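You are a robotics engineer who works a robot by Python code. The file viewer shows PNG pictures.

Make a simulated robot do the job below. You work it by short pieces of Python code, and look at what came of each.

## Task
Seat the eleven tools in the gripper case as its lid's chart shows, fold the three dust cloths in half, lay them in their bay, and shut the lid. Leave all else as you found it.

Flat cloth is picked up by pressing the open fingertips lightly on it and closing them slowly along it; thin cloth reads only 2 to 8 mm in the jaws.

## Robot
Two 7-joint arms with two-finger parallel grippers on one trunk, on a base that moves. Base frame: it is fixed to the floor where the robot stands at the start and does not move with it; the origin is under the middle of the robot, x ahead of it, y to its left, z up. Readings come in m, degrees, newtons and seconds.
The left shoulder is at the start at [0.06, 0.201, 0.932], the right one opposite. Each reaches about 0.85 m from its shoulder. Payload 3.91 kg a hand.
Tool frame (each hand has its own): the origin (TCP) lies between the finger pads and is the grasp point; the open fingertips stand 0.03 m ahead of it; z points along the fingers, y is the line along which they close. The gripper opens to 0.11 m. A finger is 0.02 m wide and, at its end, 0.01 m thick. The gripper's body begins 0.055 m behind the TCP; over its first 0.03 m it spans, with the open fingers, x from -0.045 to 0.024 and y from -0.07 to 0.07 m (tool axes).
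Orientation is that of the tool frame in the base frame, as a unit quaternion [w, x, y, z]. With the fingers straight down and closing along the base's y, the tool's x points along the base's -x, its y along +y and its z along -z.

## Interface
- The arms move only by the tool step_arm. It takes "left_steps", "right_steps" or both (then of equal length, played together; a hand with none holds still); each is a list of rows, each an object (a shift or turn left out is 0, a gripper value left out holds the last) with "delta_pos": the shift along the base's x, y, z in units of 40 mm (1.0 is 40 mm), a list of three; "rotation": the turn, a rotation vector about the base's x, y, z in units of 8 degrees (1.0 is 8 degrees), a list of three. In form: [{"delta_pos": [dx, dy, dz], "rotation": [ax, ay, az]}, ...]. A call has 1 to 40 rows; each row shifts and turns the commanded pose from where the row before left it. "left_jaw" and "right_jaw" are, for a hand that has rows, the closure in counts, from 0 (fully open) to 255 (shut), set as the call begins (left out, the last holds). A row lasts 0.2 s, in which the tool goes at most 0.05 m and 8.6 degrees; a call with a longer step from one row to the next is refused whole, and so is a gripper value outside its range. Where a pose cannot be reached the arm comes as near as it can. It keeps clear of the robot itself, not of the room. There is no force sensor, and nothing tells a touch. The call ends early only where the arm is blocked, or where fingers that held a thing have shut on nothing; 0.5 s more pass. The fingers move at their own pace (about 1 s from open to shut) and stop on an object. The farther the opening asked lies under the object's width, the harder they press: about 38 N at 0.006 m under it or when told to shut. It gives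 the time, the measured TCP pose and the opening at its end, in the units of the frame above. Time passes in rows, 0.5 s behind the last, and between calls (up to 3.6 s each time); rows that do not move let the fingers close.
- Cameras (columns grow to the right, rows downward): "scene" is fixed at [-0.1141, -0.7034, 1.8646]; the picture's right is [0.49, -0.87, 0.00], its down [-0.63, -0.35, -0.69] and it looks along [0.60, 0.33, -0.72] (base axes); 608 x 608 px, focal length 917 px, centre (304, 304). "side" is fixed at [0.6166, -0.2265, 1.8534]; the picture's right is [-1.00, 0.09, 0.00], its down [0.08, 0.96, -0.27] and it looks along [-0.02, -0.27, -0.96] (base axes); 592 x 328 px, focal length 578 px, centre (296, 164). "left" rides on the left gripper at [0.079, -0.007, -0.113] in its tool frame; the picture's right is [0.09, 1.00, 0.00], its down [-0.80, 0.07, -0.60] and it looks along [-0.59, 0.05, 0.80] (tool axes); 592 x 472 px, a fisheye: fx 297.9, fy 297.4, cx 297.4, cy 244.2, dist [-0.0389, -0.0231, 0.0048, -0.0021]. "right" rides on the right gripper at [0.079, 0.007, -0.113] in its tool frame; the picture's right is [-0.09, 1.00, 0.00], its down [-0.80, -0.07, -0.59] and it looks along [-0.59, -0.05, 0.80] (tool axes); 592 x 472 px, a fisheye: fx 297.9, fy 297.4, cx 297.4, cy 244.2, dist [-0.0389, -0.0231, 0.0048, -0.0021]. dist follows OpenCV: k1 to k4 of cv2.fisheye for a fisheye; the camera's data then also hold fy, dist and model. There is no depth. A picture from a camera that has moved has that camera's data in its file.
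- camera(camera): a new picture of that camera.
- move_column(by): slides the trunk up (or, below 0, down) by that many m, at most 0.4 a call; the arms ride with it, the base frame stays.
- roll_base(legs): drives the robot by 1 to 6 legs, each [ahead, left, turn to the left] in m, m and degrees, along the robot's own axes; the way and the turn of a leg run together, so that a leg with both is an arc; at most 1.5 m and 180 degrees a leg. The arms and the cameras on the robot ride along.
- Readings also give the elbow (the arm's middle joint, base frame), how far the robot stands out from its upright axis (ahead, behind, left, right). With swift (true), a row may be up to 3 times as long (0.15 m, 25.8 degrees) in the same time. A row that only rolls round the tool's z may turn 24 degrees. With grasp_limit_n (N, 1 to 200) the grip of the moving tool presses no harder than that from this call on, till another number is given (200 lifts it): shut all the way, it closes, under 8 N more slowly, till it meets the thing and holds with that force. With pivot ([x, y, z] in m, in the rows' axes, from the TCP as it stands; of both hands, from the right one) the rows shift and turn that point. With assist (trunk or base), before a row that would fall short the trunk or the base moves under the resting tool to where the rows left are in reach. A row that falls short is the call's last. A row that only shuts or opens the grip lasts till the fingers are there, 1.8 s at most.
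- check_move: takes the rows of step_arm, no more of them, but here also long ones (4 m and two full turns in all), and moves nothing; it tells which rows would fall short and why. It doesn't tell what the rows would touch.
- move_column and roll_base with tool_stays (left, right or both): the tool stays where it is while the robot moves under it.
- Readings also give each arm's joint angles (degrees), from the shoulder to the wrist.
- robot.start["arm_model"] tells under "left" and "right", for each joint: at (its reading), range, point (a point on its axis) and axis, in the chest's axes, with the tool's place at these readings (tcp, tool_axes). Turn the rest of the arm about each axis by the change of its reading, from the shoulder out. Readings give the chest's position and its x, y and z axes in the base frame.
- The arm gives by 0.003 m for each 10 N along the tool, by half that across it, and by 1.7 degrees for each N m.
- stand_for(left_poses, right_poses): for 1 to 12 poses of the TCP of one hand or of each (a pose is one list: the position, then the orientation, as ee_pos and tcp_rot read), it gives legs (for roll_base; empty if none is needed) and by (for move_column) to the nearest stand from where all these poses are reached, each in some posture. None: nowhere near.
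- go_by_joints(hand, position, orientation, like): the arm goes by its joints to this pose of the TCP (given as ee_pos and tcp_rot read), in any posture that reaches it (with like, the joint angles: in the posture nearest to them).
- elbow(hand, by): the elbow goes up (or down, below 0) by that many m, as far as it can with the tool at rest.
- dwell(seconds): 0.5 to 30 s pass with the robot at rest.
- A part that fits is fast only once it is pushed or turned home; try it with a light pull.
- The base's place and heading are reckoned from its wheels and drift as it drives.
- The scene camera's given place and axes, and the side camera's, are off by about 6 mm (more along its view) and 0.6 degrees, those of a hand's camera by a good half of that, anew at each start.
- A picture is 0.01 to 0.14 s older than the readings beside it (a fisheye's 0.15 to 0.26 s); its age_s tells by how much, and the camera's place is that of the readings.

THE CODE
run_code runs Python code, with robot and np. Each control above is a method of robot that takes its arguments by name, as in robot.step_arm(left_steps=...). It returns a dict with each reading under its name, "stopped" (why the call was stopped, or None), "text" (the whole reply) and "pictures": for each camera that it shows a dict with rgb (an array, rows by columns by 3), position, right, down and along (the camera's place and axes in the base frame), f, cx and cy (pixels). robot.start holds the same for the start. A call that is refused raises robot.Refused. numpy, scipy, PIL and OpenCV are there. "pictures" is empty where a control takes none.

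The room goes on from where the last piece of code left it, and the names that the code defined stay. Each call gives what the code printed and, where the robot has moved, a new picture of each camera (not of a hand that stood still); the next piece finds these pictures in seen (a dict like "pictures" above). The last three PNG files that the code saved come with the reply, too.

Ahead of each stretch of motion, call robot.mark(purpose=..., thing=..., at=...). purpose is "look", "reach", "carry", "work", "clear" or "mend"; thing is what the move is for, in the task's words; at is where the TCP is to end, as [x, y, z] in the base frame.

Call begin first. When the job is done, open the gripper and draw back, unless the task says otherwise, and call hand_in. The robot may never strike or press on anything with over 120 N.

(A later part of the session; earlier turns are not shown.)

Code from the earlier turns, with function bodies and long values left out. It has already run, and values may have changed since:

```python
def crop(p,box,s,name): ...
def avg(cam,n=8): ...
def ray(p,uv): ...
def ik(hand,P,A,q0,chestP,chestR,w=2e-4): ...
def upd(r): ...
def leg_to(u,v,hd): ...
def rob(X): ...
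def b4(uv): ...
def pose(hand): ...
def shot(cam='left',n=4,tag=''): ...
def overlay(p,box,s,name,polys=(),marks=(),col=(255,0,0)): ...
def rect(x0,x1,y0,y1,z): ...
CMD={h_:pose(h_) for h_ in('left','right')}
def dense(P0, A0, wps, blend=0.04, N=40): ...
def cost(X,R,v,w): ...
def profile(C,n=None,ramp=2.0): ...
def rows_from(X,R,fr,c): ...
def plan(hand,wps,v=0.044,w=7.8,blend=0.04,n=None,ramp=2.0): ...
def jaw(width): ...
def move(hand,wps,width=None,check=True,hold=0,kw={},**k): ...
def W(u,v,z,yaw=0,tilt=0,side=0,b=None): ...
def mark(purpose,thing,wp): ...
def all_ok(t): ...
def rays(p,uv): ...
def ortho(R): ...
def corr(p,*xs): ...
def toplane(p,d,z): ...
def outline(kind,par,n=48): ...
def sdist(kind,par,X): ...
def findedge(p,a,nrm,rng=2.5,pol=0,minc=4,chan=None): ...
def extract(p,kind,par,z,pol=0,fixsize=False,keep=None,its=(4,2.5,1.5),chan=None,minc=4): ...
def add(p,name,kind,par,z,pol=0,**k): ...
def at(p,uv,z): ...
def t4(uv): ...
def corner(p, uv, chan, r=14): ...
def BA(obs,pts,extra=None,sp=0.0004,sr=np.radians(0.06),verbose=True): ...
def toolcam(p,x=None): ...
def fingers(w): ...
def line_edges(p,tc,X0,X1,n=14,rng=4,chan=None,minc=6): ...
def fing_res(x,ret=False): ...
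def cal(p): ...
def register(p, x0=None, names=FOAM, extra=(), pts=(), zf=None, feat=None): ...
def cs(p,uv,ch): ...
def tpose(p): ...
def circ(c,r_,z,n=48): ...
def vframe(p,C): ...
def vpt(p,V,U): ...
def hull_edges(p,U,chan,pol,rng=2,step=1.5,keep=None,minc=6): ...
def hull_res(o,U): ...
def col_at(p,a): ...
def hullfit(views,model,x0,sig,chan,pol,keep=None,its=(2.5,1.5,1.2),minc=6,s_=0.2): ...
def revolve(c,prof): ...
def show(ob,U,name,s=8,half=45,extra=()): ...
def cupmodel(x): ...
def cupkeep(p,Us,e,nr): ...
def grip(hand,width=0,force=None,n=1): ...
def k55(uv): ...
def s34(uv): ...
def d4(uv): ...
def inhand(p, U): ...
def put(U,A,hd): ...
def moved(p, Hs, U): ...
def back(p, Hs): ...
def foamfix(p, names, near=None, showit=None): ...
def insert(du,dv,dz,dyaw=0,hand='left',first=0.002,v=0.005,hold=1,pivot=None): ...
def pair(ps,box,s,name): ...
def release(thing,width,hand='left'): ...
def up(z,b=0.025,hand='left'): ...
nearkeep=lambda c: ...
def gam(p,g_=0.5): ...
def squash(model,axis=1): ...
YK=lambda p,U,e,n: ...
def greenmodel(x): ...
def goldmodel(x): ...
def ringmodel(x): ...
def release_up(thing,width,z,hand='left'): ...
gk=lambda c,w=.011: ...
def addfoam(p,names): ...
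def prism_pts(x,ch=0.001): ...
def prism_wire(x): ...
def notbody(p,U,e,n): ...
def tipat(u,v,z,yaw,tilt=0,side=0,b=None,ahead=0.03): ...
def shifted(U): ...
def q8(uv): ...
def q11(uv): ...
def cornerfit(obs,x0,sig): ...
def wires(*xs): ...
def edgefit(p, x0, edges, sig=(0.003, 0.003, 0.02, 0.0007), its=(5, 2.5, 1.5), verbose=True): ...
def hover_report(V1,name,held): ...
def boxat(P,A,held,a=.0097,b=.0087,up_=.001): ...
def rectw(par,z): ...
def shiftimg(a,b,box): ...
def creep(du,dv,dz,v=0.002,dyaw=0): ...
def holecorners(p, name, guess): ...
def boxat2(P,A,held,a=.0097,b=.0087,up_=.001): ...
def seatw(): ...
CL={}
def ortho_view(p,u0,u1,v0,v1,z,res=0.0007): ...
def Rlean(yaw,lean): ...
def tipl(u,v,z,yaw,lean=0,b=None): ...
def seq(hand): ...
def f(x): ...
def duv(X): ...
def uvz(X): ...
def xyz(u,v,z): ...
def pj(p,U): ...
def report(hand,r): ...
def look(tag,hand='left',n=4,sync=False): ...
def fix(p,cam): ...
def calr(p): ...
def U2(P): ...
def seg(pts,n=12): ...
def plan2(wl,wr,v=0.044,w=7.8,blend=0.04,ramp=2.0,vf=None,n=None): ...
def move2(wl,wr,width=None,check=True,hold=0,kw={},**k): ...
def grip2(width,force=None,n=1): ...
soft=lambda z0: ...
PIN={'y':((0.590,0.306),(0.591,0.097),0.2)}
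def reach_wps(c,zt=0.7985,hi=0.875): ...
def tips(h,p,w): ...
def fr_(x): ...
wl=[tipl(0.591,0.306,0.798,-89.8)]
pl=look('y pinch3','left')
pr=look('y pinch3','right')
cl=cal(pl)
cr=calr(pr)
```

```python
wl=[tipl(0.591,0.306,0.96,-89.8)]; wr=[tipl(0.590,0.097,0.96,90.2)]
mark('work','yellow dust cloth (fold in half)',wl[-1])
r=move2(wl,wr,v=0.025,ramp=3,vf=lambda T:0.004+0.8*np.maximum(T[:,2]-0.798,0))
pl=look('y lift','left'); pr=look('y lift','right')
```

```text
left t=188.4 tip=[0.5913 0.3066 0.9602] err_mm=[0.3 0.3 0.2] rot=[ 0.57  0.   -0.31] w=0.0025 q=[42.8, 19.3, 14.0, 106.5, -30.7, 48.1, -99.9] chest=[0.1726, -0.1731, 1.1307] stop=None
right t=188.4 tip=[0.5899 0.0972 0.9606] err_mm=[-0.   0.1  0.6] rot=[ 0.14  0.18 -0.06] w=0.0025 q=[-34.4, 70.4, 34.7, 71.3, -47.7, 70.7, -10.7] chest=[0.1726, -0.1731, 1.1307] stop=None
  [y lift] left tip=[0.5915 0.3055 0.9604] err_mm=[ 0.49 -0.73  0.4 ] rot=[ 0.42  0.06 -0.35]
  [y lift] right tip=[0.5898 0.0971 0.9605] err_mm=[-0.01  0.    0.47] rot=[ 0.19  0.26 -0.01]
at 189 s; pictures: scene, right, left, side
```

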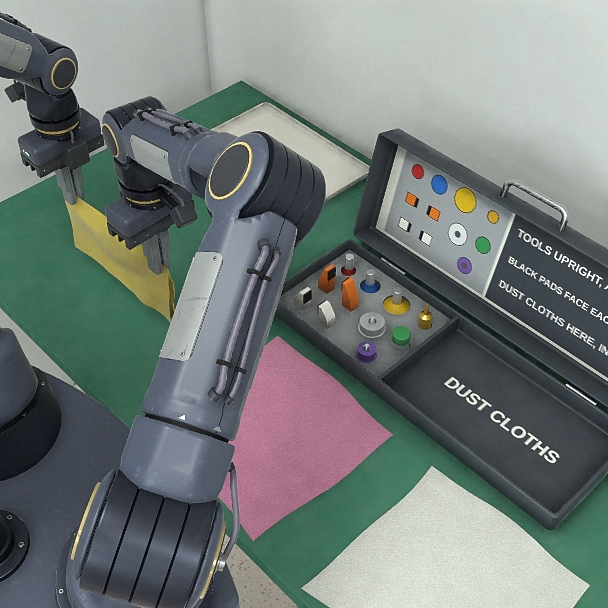

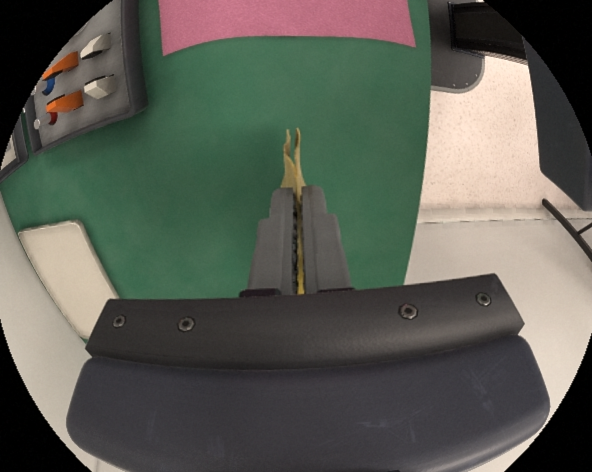

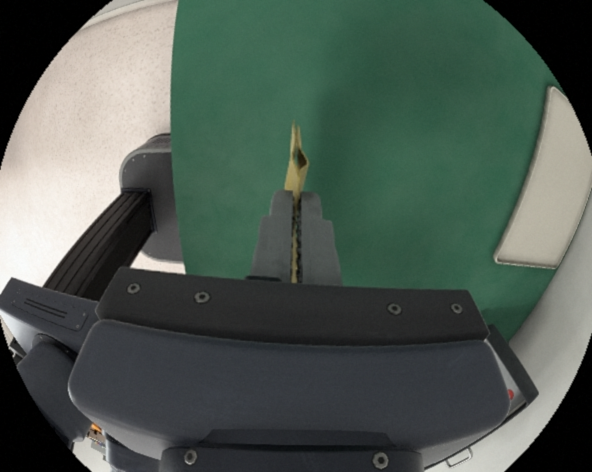

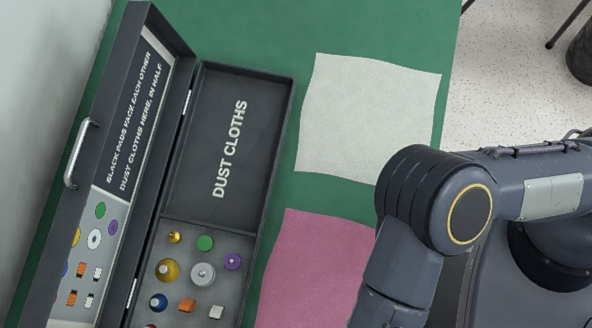

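```python
sc=fix(avg('scene',6),'scene')
crop(sc,(40,170,220,340),6,'a.png'); crop(pl,(250,100,350,220),7,'b.png'); crop(pr,(245,100,345,220),7,'c.png')
def onu(p,uv,u):
    o,d=ray(p,uv); o=uvz(o); d=duv(d); return o+d*(u-o[0])/d[0]
print(pj(sc,[0.591,0.306,0.96]),pj(sc,[0.59,0.097,0.96]))
```

```text
[ 74.2625 198.1628] [159.1187 267.1462]
at 190 s; pictures: a.png, b.png, c.png
```

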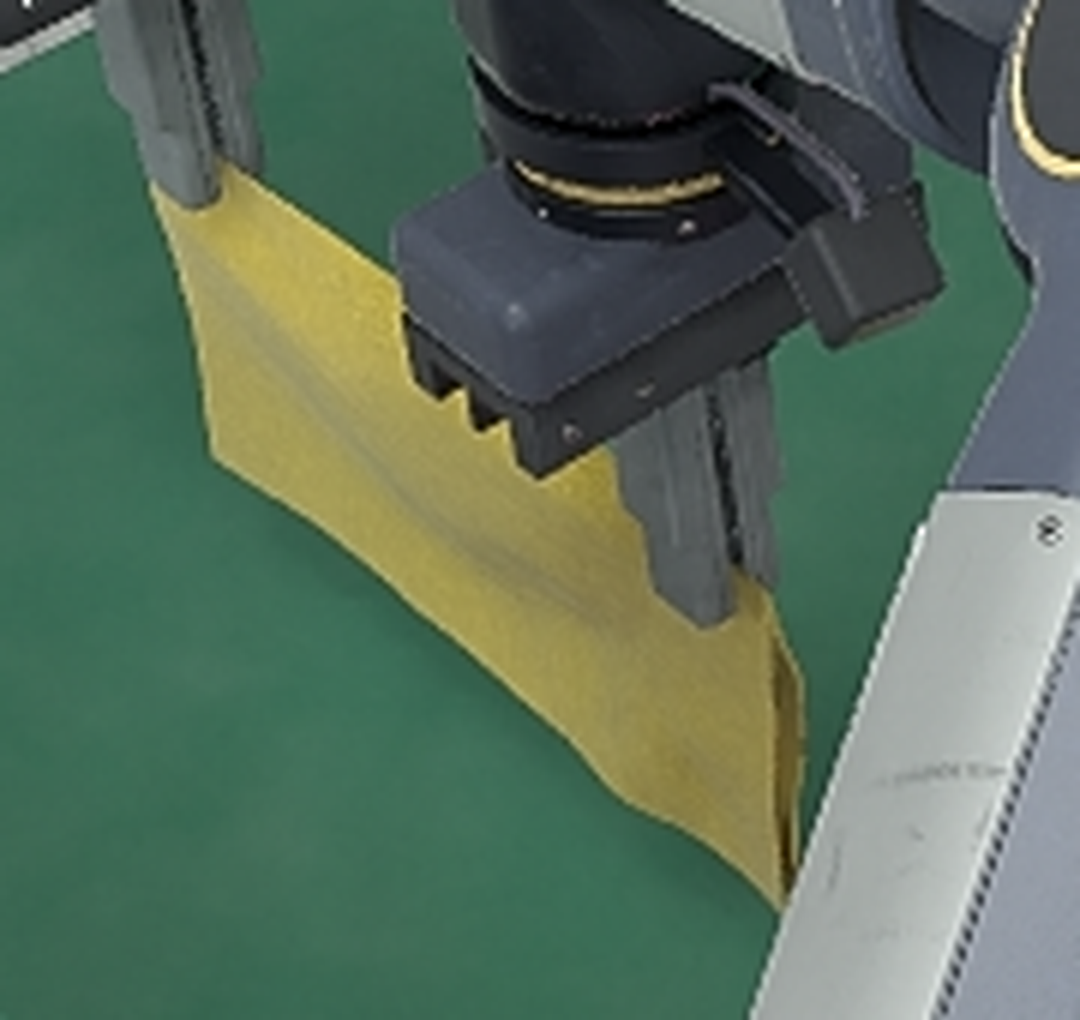

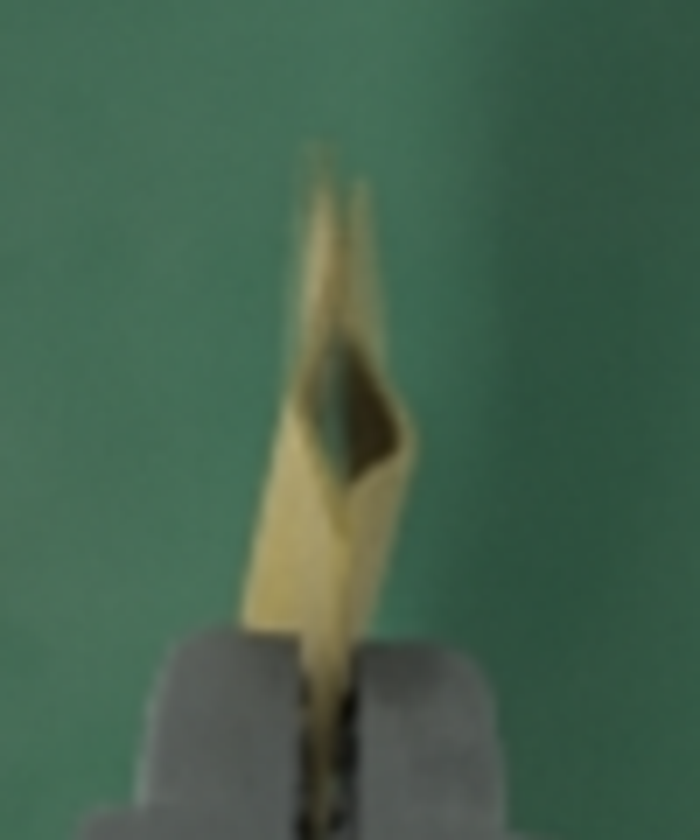

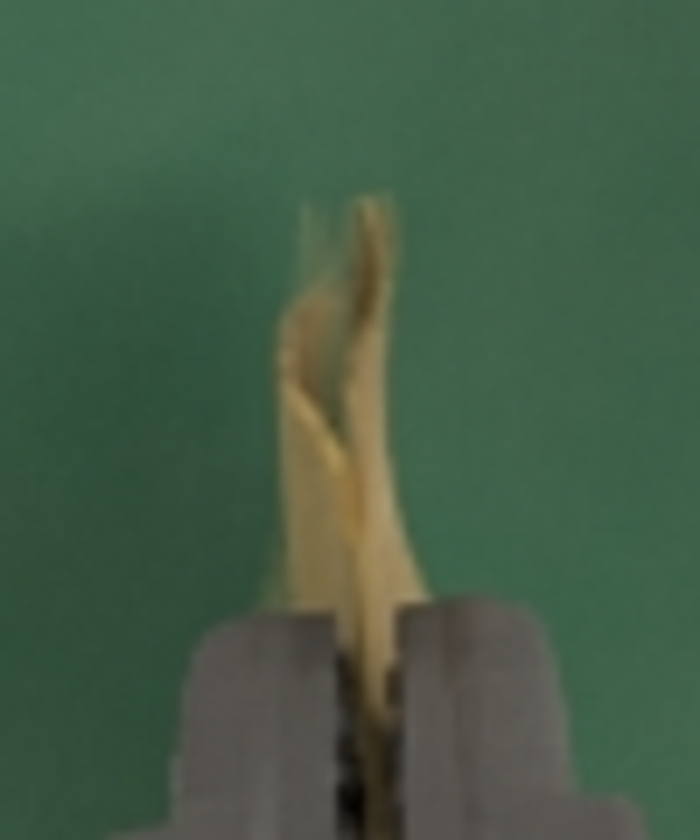

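```python
for uv in ((212,458),(783,912),(620,795),(225,160),(600,450)):
    print(onu(sc,(np.array(uv)+.5)/6-.5+[40,170],0.589))
def pairw(pts,vc,half,yw=0):
    # waypoints (u,dv,z,lean,blend) of the fold line's middle -> both hands
    wl=[];wr=[]
    for u,v,z,ln,b in pts:
        du=-np.sin(np.radians(yw))*half
        wl.append(tipl(u+du,v+half,z,-90+yw,ln,b)); wr.append(tipl(u-du,v-half,z,90+yw,ln,b))
    return wl,wr
VB=-0.342
wl,wr=pairw([(0.66,-0.24,0.99,12,0.15),(0.88,VB,0.975,30,0.04),(0.898,VB,0.935,32,0)],VB,0.1045,-0.65)
a=move2(wl,wr,check='only',v=0.04,ramp=3)
```

```text
[0.589  0.3389 0.8413]
[0.589  0.0892 0.8541]
[0.589  0.1569 0.8453]
[0.589  0.2914 0.9735]
[0.589  0.137  0.9772]
21 every row is in reach
at 190 s; pictures: scene, side
```

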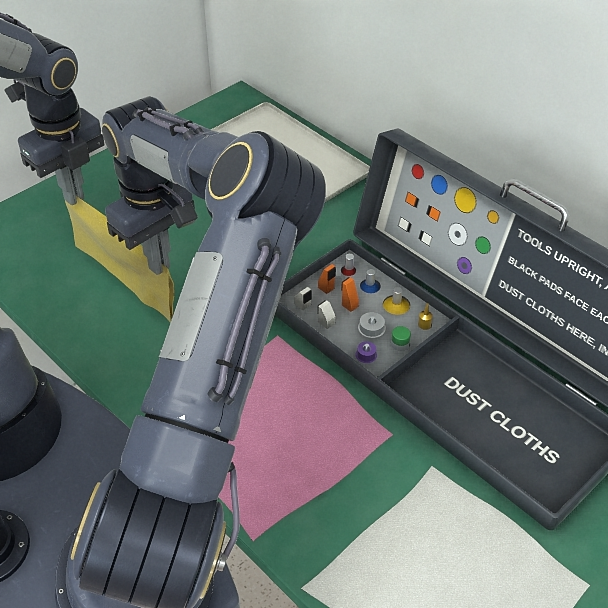

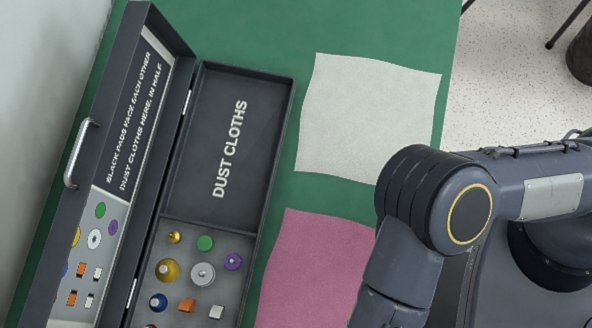

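```python
wl,wr=pairw([(0.66,-0.24,0.99,12,0.15),(0.87,VB,0.975,30,0.04),(0.896,VB,0.94,32,0)],VB,0.1045,-0.65)
mark('carry','yellow dust cloth',wl[-1])
r=move2(wl,wr,v=0.04,ramp=3)
pl=look('y hover','left'); pr=look('y hover','right')
```

```text
left t=195.3 tip=[ 0.8967 -0.2368  0.9402] err_mm=[-0.5  0.6  0.2] rot=[ 0.14 -0.14  0.16] w=0.0025 q=[-26.0, 75.5, 11.3, 51.1, -61.8, 48.6, -27.6] chest=[0.1727, -0.1766, 1.1308] stop=None
right t=195.3 tip=[ 0.8948 -0.4465  0.9396] err_mm=[ 0.1  0.1 -0.3] rot=[ 0.03  0.16 -0.21] w=0.0025 q=[27.9, 51.2, 27.5, 75.9, -62.3, 31.8, -64.5] chest=[0.1727, -0.1766, 1.1308] stop=None
  [y hover] left tip=[ 0.8968 -0.2377  0.9404] err_mm=[-0.42 -0.25  0.39] rot=[ 0.09 -0.03  0.16]
  [y hover] right tip=[ 0.8947 -0.4466  0.9394] err_mm=[ 0.06 -0.05 -0.53] rot=[ 0.03  0.35 -0.12]
at 196 s; pictures: scene, right, left, side
```

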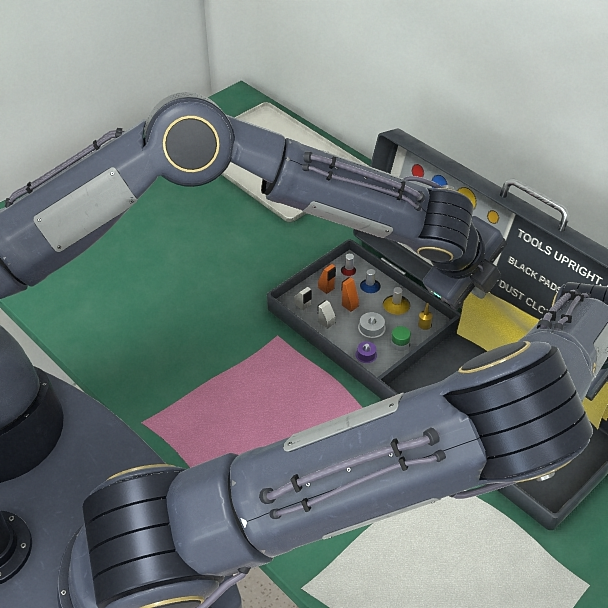

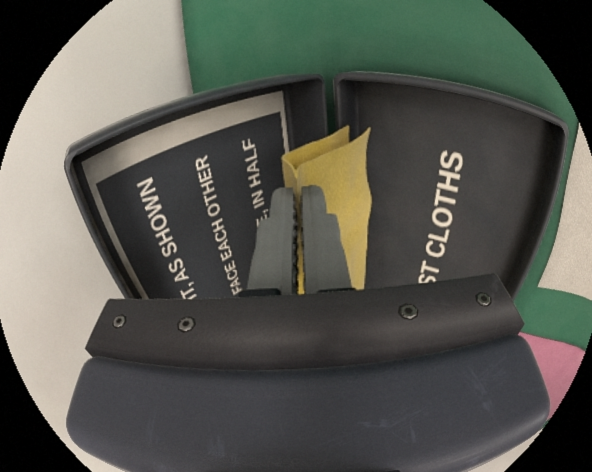

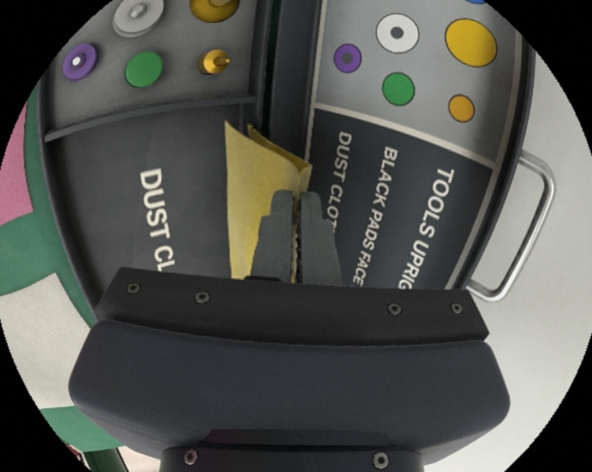

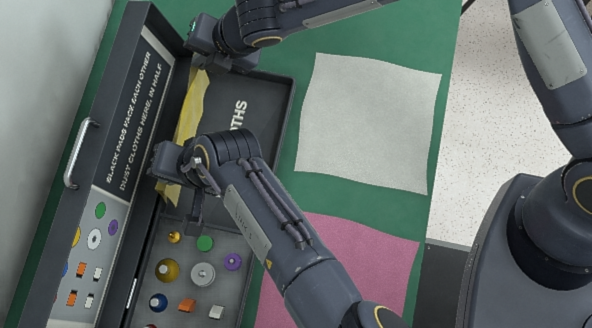

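```python
pl=look('y hover2','left'); pr=look('y hover2','right'); cl=cal(pl); cr=calr(pr)
bay=seg([[0.749,-0.192,0.831],[0.919,-0.193,0.831],[0.916,-0.492,0.831],[0.746,-0.491,0.831],[0.749,-0.192,0.831]])
bayf=seg([[0.749,-0.192,0.804],[0.919,-0.193,0.804],[0.916,-0.492,0.804],[0.746,-0.491,0.804],[0.749,-0.192,0.804]])
overlay(cl,(20,60,360,300),4,'a.png',[bay,bayf]); overlay(cr,(250,40,590,300),4,'b.png',[bay,bayf])
for uv in ((225,121),(247,126)): print(at(cl,uv,0.832))
for uv in ((371,127),(349,125)): print(at(cr,uv,0.832))
```

```text
[y hover2] left tip=[ 0.8967 -0.2377  0.9404] err_mm=[-0.53 -0.26  0.36] rot=[ 0.1  -0.02  0.16]
  [y hover2] right tip=[ 0.8947 -0.4466  0.9394] err_mm=[ 0.05 -0.06 -0.53] rot=[ 0.02  0.35 -0.12]
[ 0.8946 -0.2111]
[ 0.9142 -0.2175]
[ 0.8923 -0.4606]
[ 0.9108 -0.4603]
at 196 s; pictures: a.png, b.png
```

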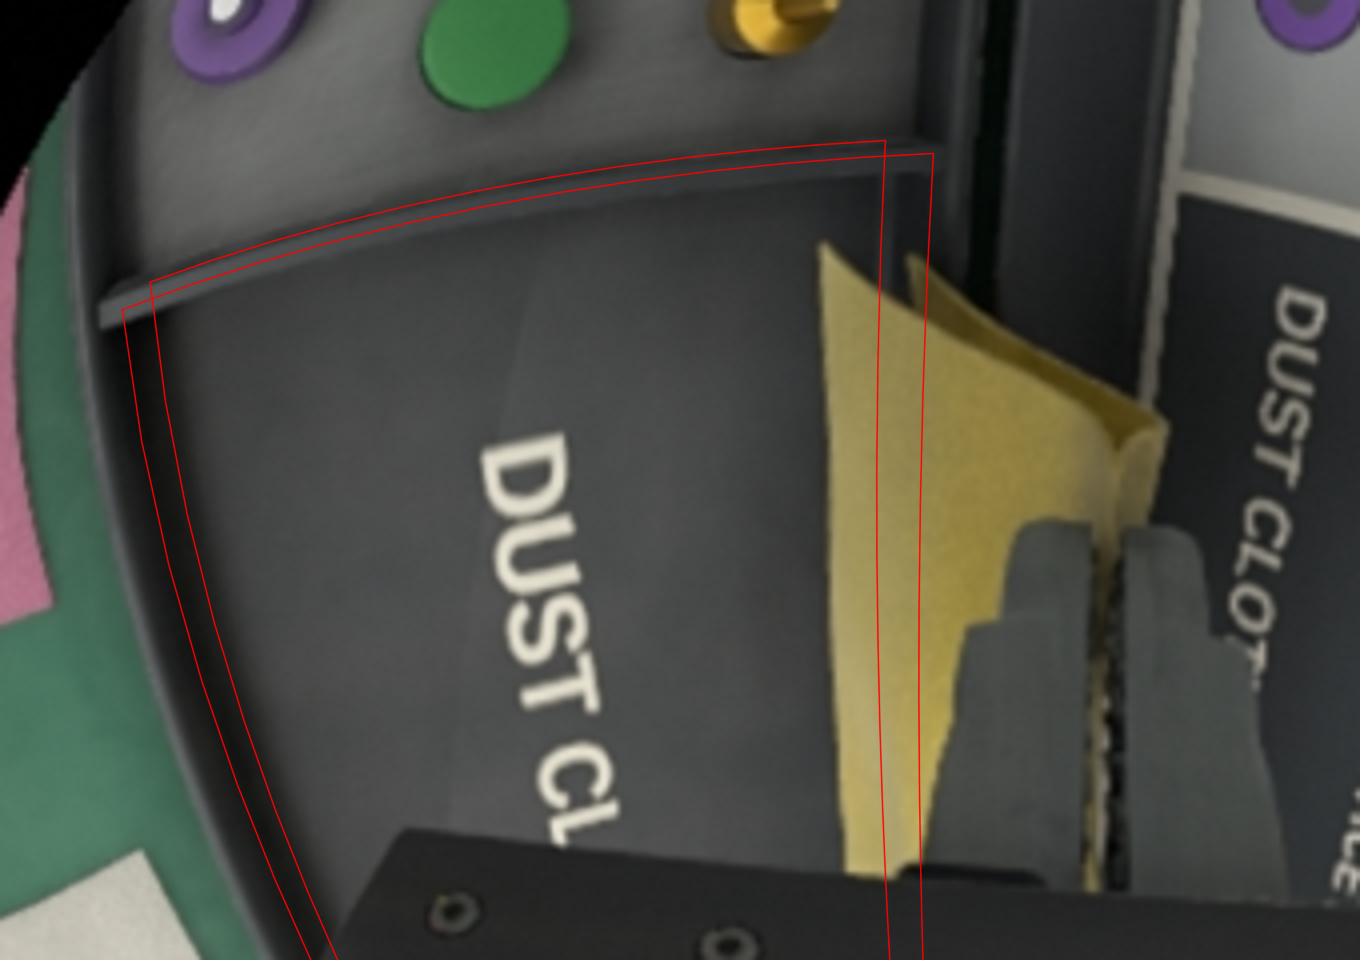

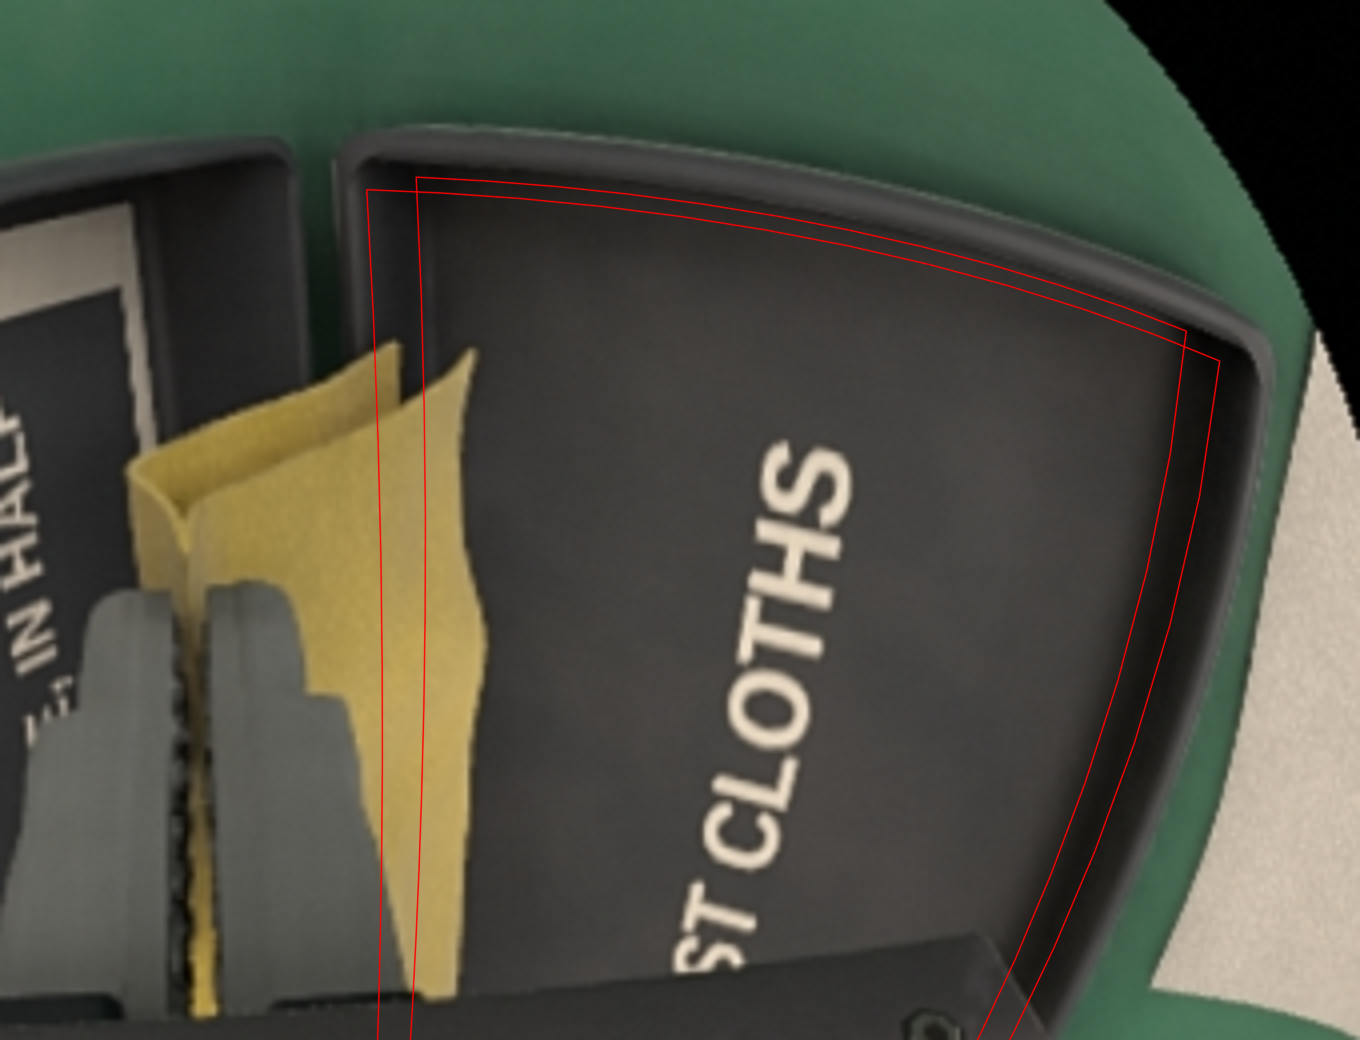

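```python
VB=-0.349
wl,wr=pairw([(0.906,VB,0.922,32,0.012),(0.890,VB,0.904,32,0.02),(0.855,VB,0.880,33,0.02),(0.818,VB,0.847,34,0.02),(0.790,VB,0.817,35,0)],VB,0.1045,-0.65)
mark('carry','yellow dust cloth',wl[-1])
r=move2(wl,wr,v=0.014,ramp=2)
pl=look('y laid','left'); pr=look('y laid','right')
```

```text
left t=199.5 tip=[ 0.791  -0.2431  0.8173] err_mm=[-0.2  1.2  0.3] rot=[ 0.36 -0.03  0.18] w=0.0025 q=[-37.3, 79.7, -4.9, 75.9, -82.2, 31.1, 16.4] chest=[0.1721, -0.1767, 1.1317] stop=None
right t=199.5 tip=[ 0.7884 -0.4533  0.8169] err_mm=[-0.2  0.2  0. ] rot=[ 0.02  0.36 -0.24] w=0.0025 q=[39.6, 55.5, 23.5, 99.3, -131.3, 19.9, -1.5] chest=[0.1721, -0.1767, 1.1317] stop=None
  [y laid] left tip=[ 0.7909 -0.2439  0.8175] err_mm=[-0.24  0.43  0.55] rot=[0.29 0.03 0.15]
  [y laid] right tip=[ 0.7884 -0.4533  0.8167] err_mm=[-0.2   0.2  -0.11] rot=[ 0.    0.51 -0.11]
at 200 s; pictures: scene, right, left, side
```

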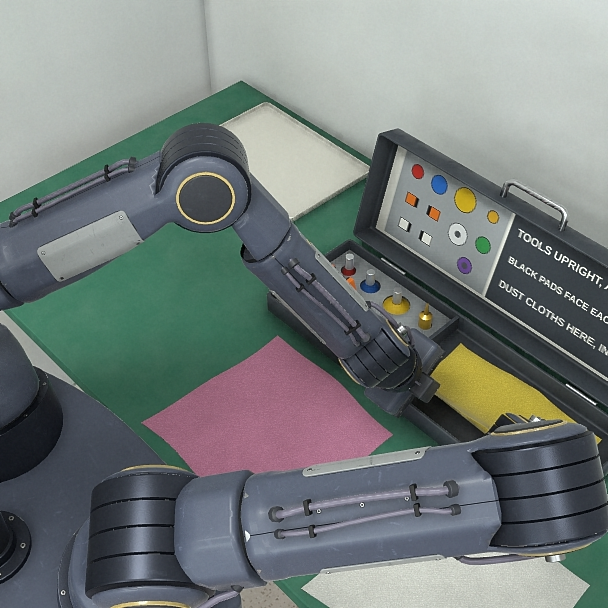

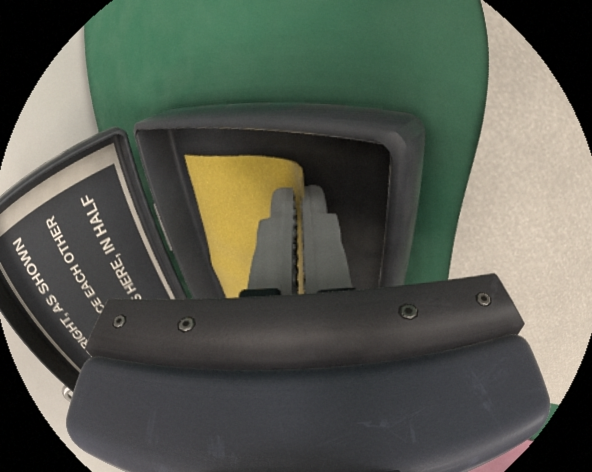

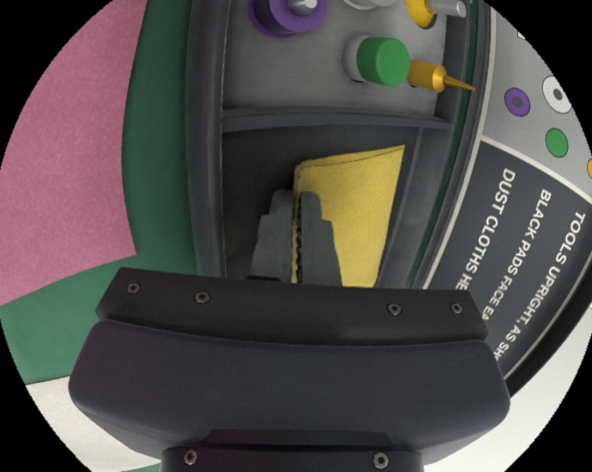

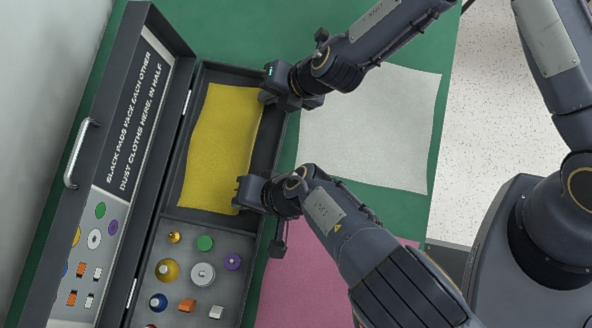

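```python
def release2(thing,u,z,lean,half,width=0.018,d=0.05):
    ue=u-d*np.sin(np.radians(lean)); ze=z+d*np.cos(np.radians(lean))+0.004
    wl,wr=pairw([(ue,VB,ze,lean-5,0)],VB,half,-0.65)
    mark('clear',thing,wl[-1])
    a=plan2(wl,wr,v=0.02,ramp=2)
    for h in a: a[h]=[{'delta_pos':[0,0,0]}]+a[h]
    r=upd(robot.step_arm(**a,left_jaw=jaw(width),right_jaw=jaw(width)))
    for h,wp in (('left',wl),('right',wr)): CMD[h]=(np.array(wp[-1][0],float),wp[-1][1]); report(h,r)
    return r
r=release2('yellow dust cloth',0.790,0.817,35,0.1045)
pl=look('y rel','left'); pr=look('y rel','right')
crop(avg('side',4),(140,40,340,240),5,'a.png')
```

```text
left t=201.7 tip=[ 0.7624 -0.2434  0.8628] err_mm=[-0.3  0.9  0.8] rot=[ 0.35 -0.34  0.02] w=0.0184 q=[-36.2, 71.5, 1.1, 81.4, -73.9, 35.8, 6.5] chest=[0.1721, -0.1765, 1.1317] stop=None
right t=201.7 tip=[ 0.7606 -0.4536  0.8626] err_mm=[ 0.4 -0.2  0.7] rot=[ 0.3  -0.09 -0.23] w=0.0186 q=[28.2, 43.6, 9.9, 104.7, -108.0, 11.2, -13.6] chest=[0.1721, -0.1765, 1.1317] stop=None
  [y rel] left tip=[ 0.7624 -0.2443  0.863 ] err_mm=[-0.25  0.11  0.96] rot=[ 0.3  -0.3  -0.01]
  [y rel] right tip=[ 0.7605 -0.4538  0.8625] err_mm=[ 0.37 -0.35  0.53] rot=[ 0.2   0.01 -0.12]
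at 202 s; pictures: scene, right, left, side, a.png
```

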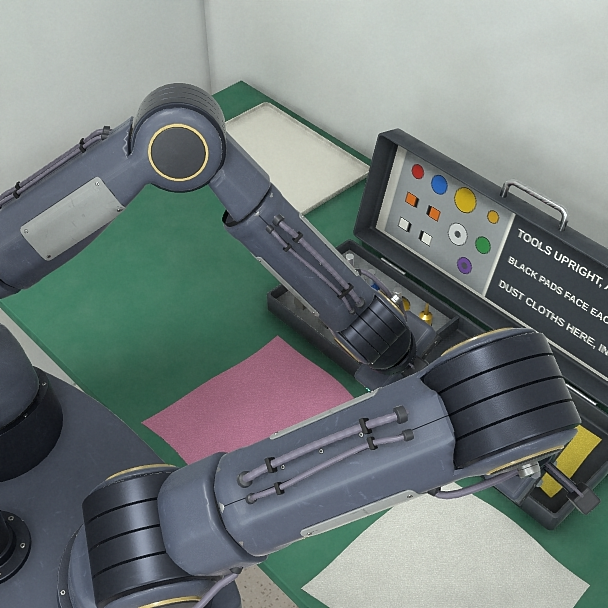

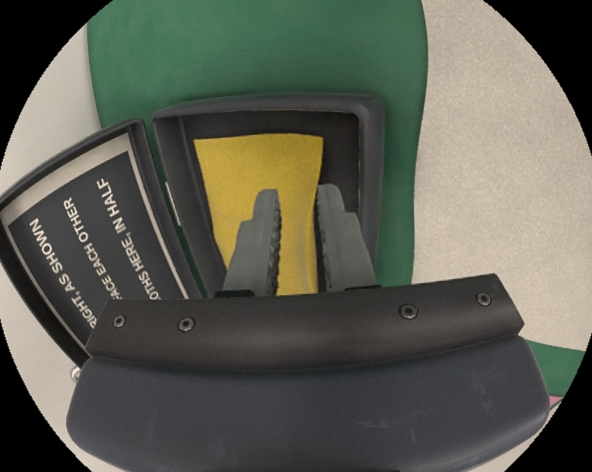

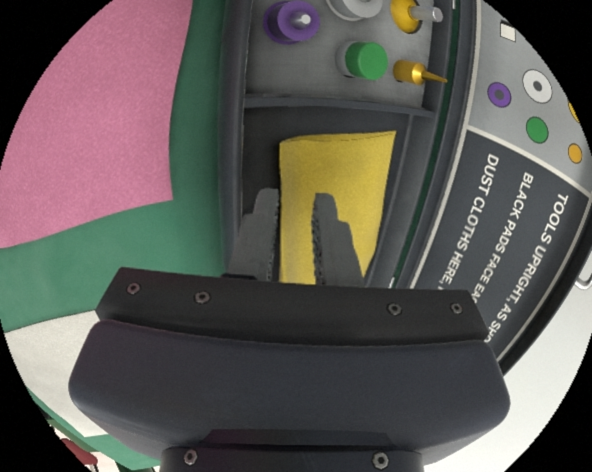

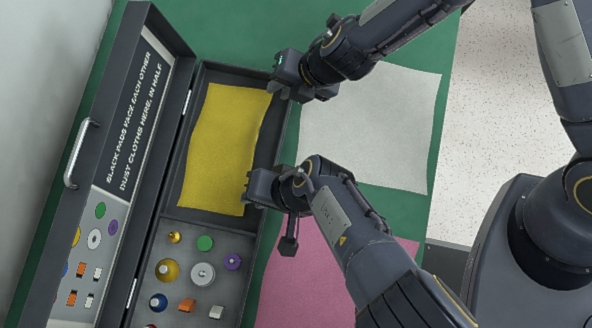

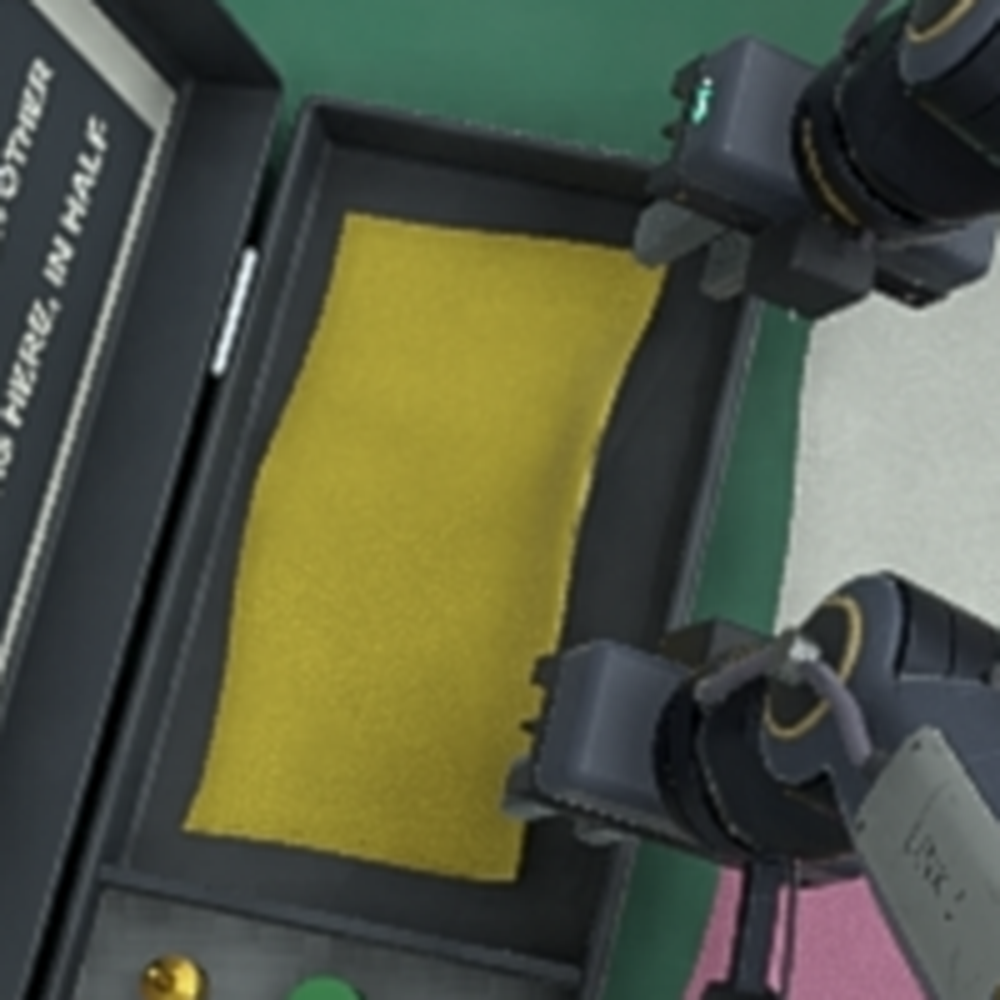

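```python
cl=cal(pl); print(at(cl,(172.5,199.5),0.8004),CL['p_fr'])
PIN['p']=((0.592,-0.022),(0.5815,-0.232),-2.8)
wl,wr=reach_wps('p',zt=0.7990,hi=0.875)
mark('reach','pink dust cloth',wl[-1])
r=move2(wl,wr,width=0.05,vf=soft(0.803))
pl=look('p press','left'); pr=look('p press','right')
```

```text
[ 0.7038 -0.2565] [ 0.705  -0.2536  0.8004]
left t=204.3 tip=[ 0.5919 -0.0194  0.8016] err_mm=[-0.1  2.4  2.6] rot=[ 0.32  0.04 -0.27] w=0.0505 q=[-6.9, 56.5, 4.2, 116.2, -66.7, 25.8, -17.8] chest=[0.1719, -0.175, 1.1321] stop=None
right t=204.3 tip=[ 0.5814 -0.2302  0.8014] err_mm=[-0.1  1.8  2.4] rot=[-0.09  0.07 -0.43] w=0.0496 q=[-1.7, 56.9, 10.1, 117.8, -74.6, 29.5, -6.9] chest=[0.1719, -0.175, 1.1321] stop=None
  [p press] left tip=[ 0.5922 -0.0204  0.8016] err_mm=[0.27 1.5  2.6 ] rot=[ 0.2   0.13 -0.3 ]
  [p press] right tip=[ 0.5811 -0.2302  0.8013] err_mm=[-0.28  1.79  2.34] rot=[-0.06  0.16 -0.38]
at 204 s; pictures: scene, right, left, side
```

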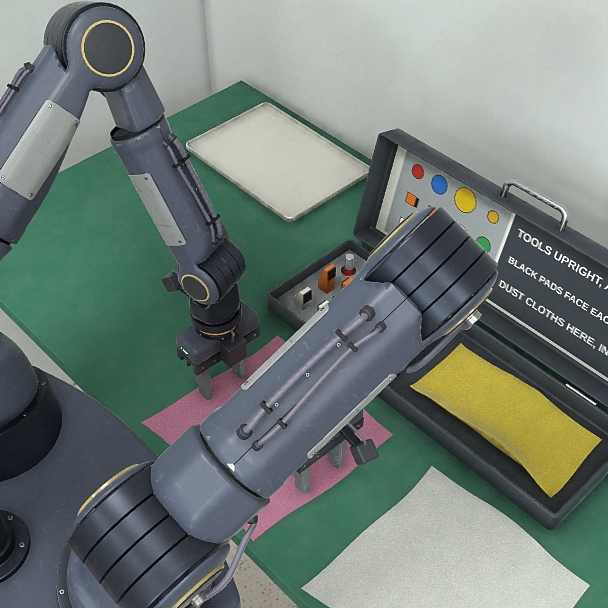

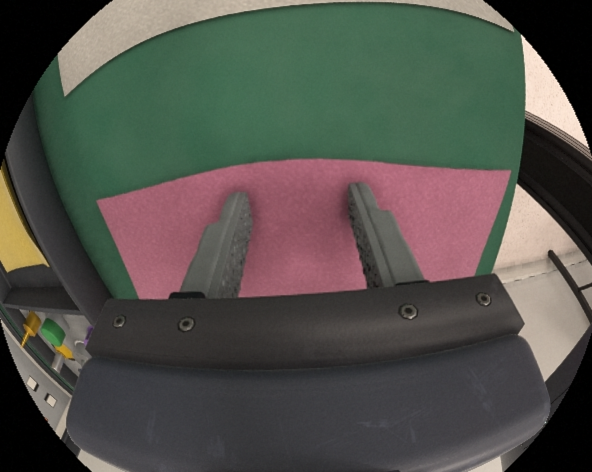

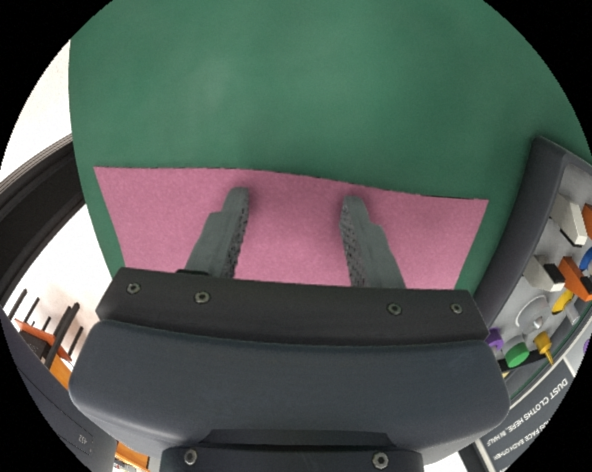

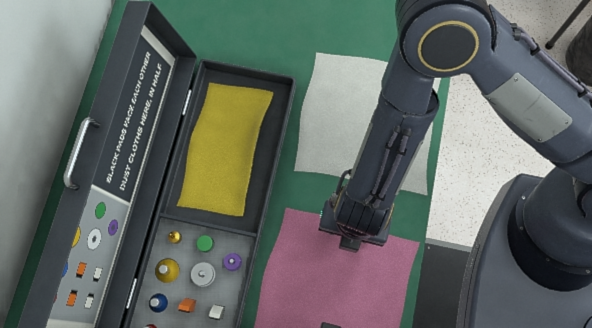

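```python
def centring(pl,pr,ptsl,ptsr):
    out=[]
    for p,c,pts in ((pl,cal(pl),ptsl),(pr,calr(pr),ptsr)):
        Q=[at(c,uv,0.8004) for uv in pts]; P,A=tpose(p); T=uvz(P+0.03*A[:,2])[:2]; d=(Q[1]-Q[0])/np.linalg.norm(Q[1]-Q[0]); d=d*np.sign(d[0]); m=np.mean(Q,0)
        print(Q,'len',round(np.linalg.norm(Q[0]-Q[1]),4),'tip-mid along',round((T-m)@d*1000,1),'across',round(np.cross(d,T-m)*1000,1)); out.append((T-m)@d)
    return out
e=centring(pl,pr,[(93.5,166.5),(489,200)],[(96,200),(511,169.5)])
print([at(calr(pr),uv,.8004) for uv in ((64.5,97),(514.5,32))])
if max(abs(x) for x in e)<0.005:
    mark('work','pink dust cloth',wl[-1])
    r=grip2(0,force=15,n=2)
    pl=look('p pinch','left'); pr=look('p pinch','right')
```

```text
[array([0.4657, 0.0078]), array([ 0.7161, -0.0071])] len 0.2508 tip-mid along 2.6 across -20.6
[array([ 0.6998, -0.2551]), array([ 0.4528, -0.2403])] len 0.2474 tip-mid along 3.7 across 17.7
[array([ 0.6987, -0.3245]), array([ 0.4501, -0.3281])]
left t=208.1 tip=[ 0.5923 -0.0198  0.8015] err_mm=[0.2 1.9 2.5] rot=[ 0.59 -0.17 -0.02] w=0.0027 q=[-7.6, 56.6, 3.8, 116.3, -67.0, 25.6, -16.9] chest=[0.172, -0.1749, 1.1318] stop=None
right t=208.1 tip=[ 0.5813 -0.2305  0.8014] err_mm=[-0.2  1.7  2.4] rot=[-0.32 -0.04 -0.43] w=0.0025 q=[-1.9, 56.8, 10.0, 117.8, -74.6, 29.7, -6.8] chest=[0.172, -0.1749, 1.1318] stop=None
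  [p pinch] left tip=[ 0.5928 -0.0208  0.8016] err_mm=[0.68 0.96 2.63] rot=[ 0.41 -0.13 -0.06]
  [p pinch] right tip=[ 0.581  -0.2305  0.8014] err_mm=[-0.44  1.63  2.35] rot=[-0.27  0.17 -0.41]
at 208 s; pictures: scene, right, left, side
```

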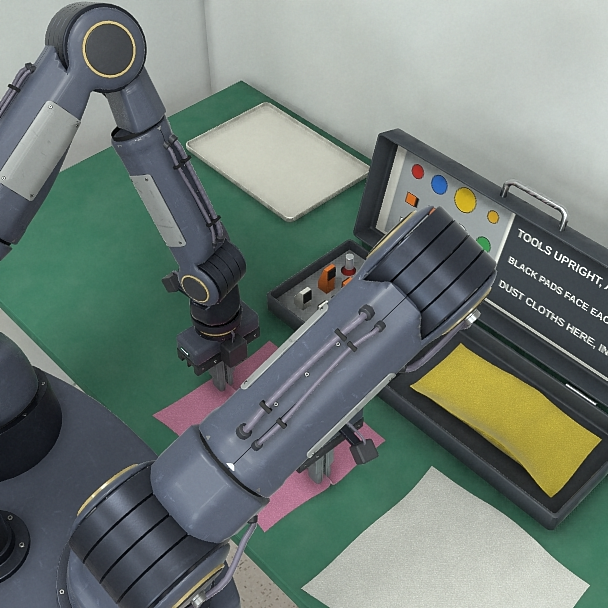

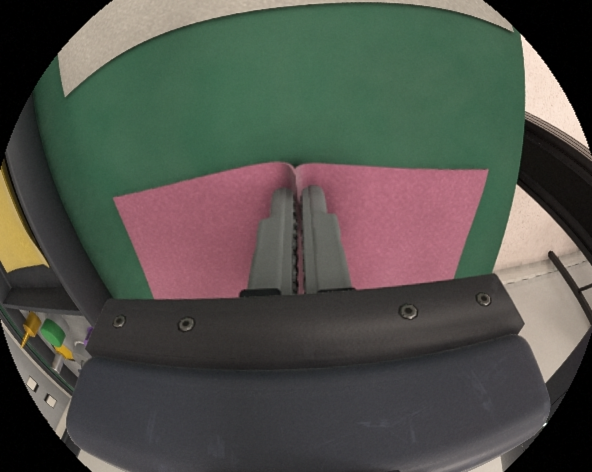

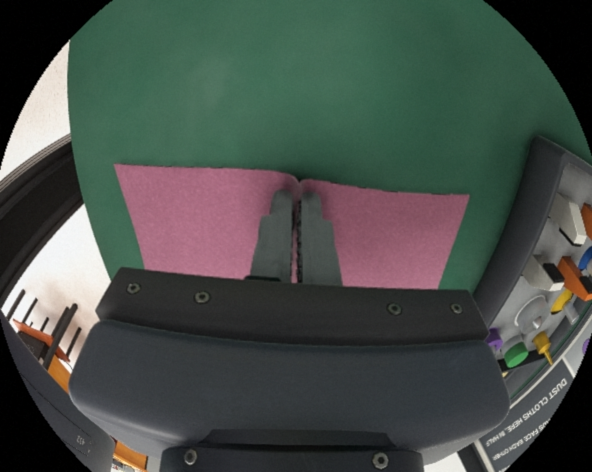

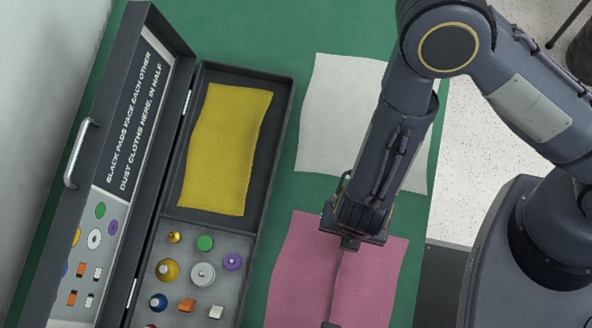

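```python
e=centring(pl,pr,[(114,164),(469.5,195)],[(113.5,197),(489,169)])
sc=fix(avg('scene',6),'scene'); sd=fix(avg('side',6),'side')
crop(sc,(395,330,608,520),6,'a.png'); crop(sd,(160,60,300,235),6,'b.png')
```

```text
[array([0.4842, 0.0069]), array([ 0.6995, -0.0058])] len 0.2156 tip-mid along 2.2 across -21.3
[array([ 0.6849, -0.254 ]), array([ 0.4712, -0.241 ])] len 0.2141 tip-mid along 1.8 across 17.1
at 208 s; pictures: a.png, b.png
```

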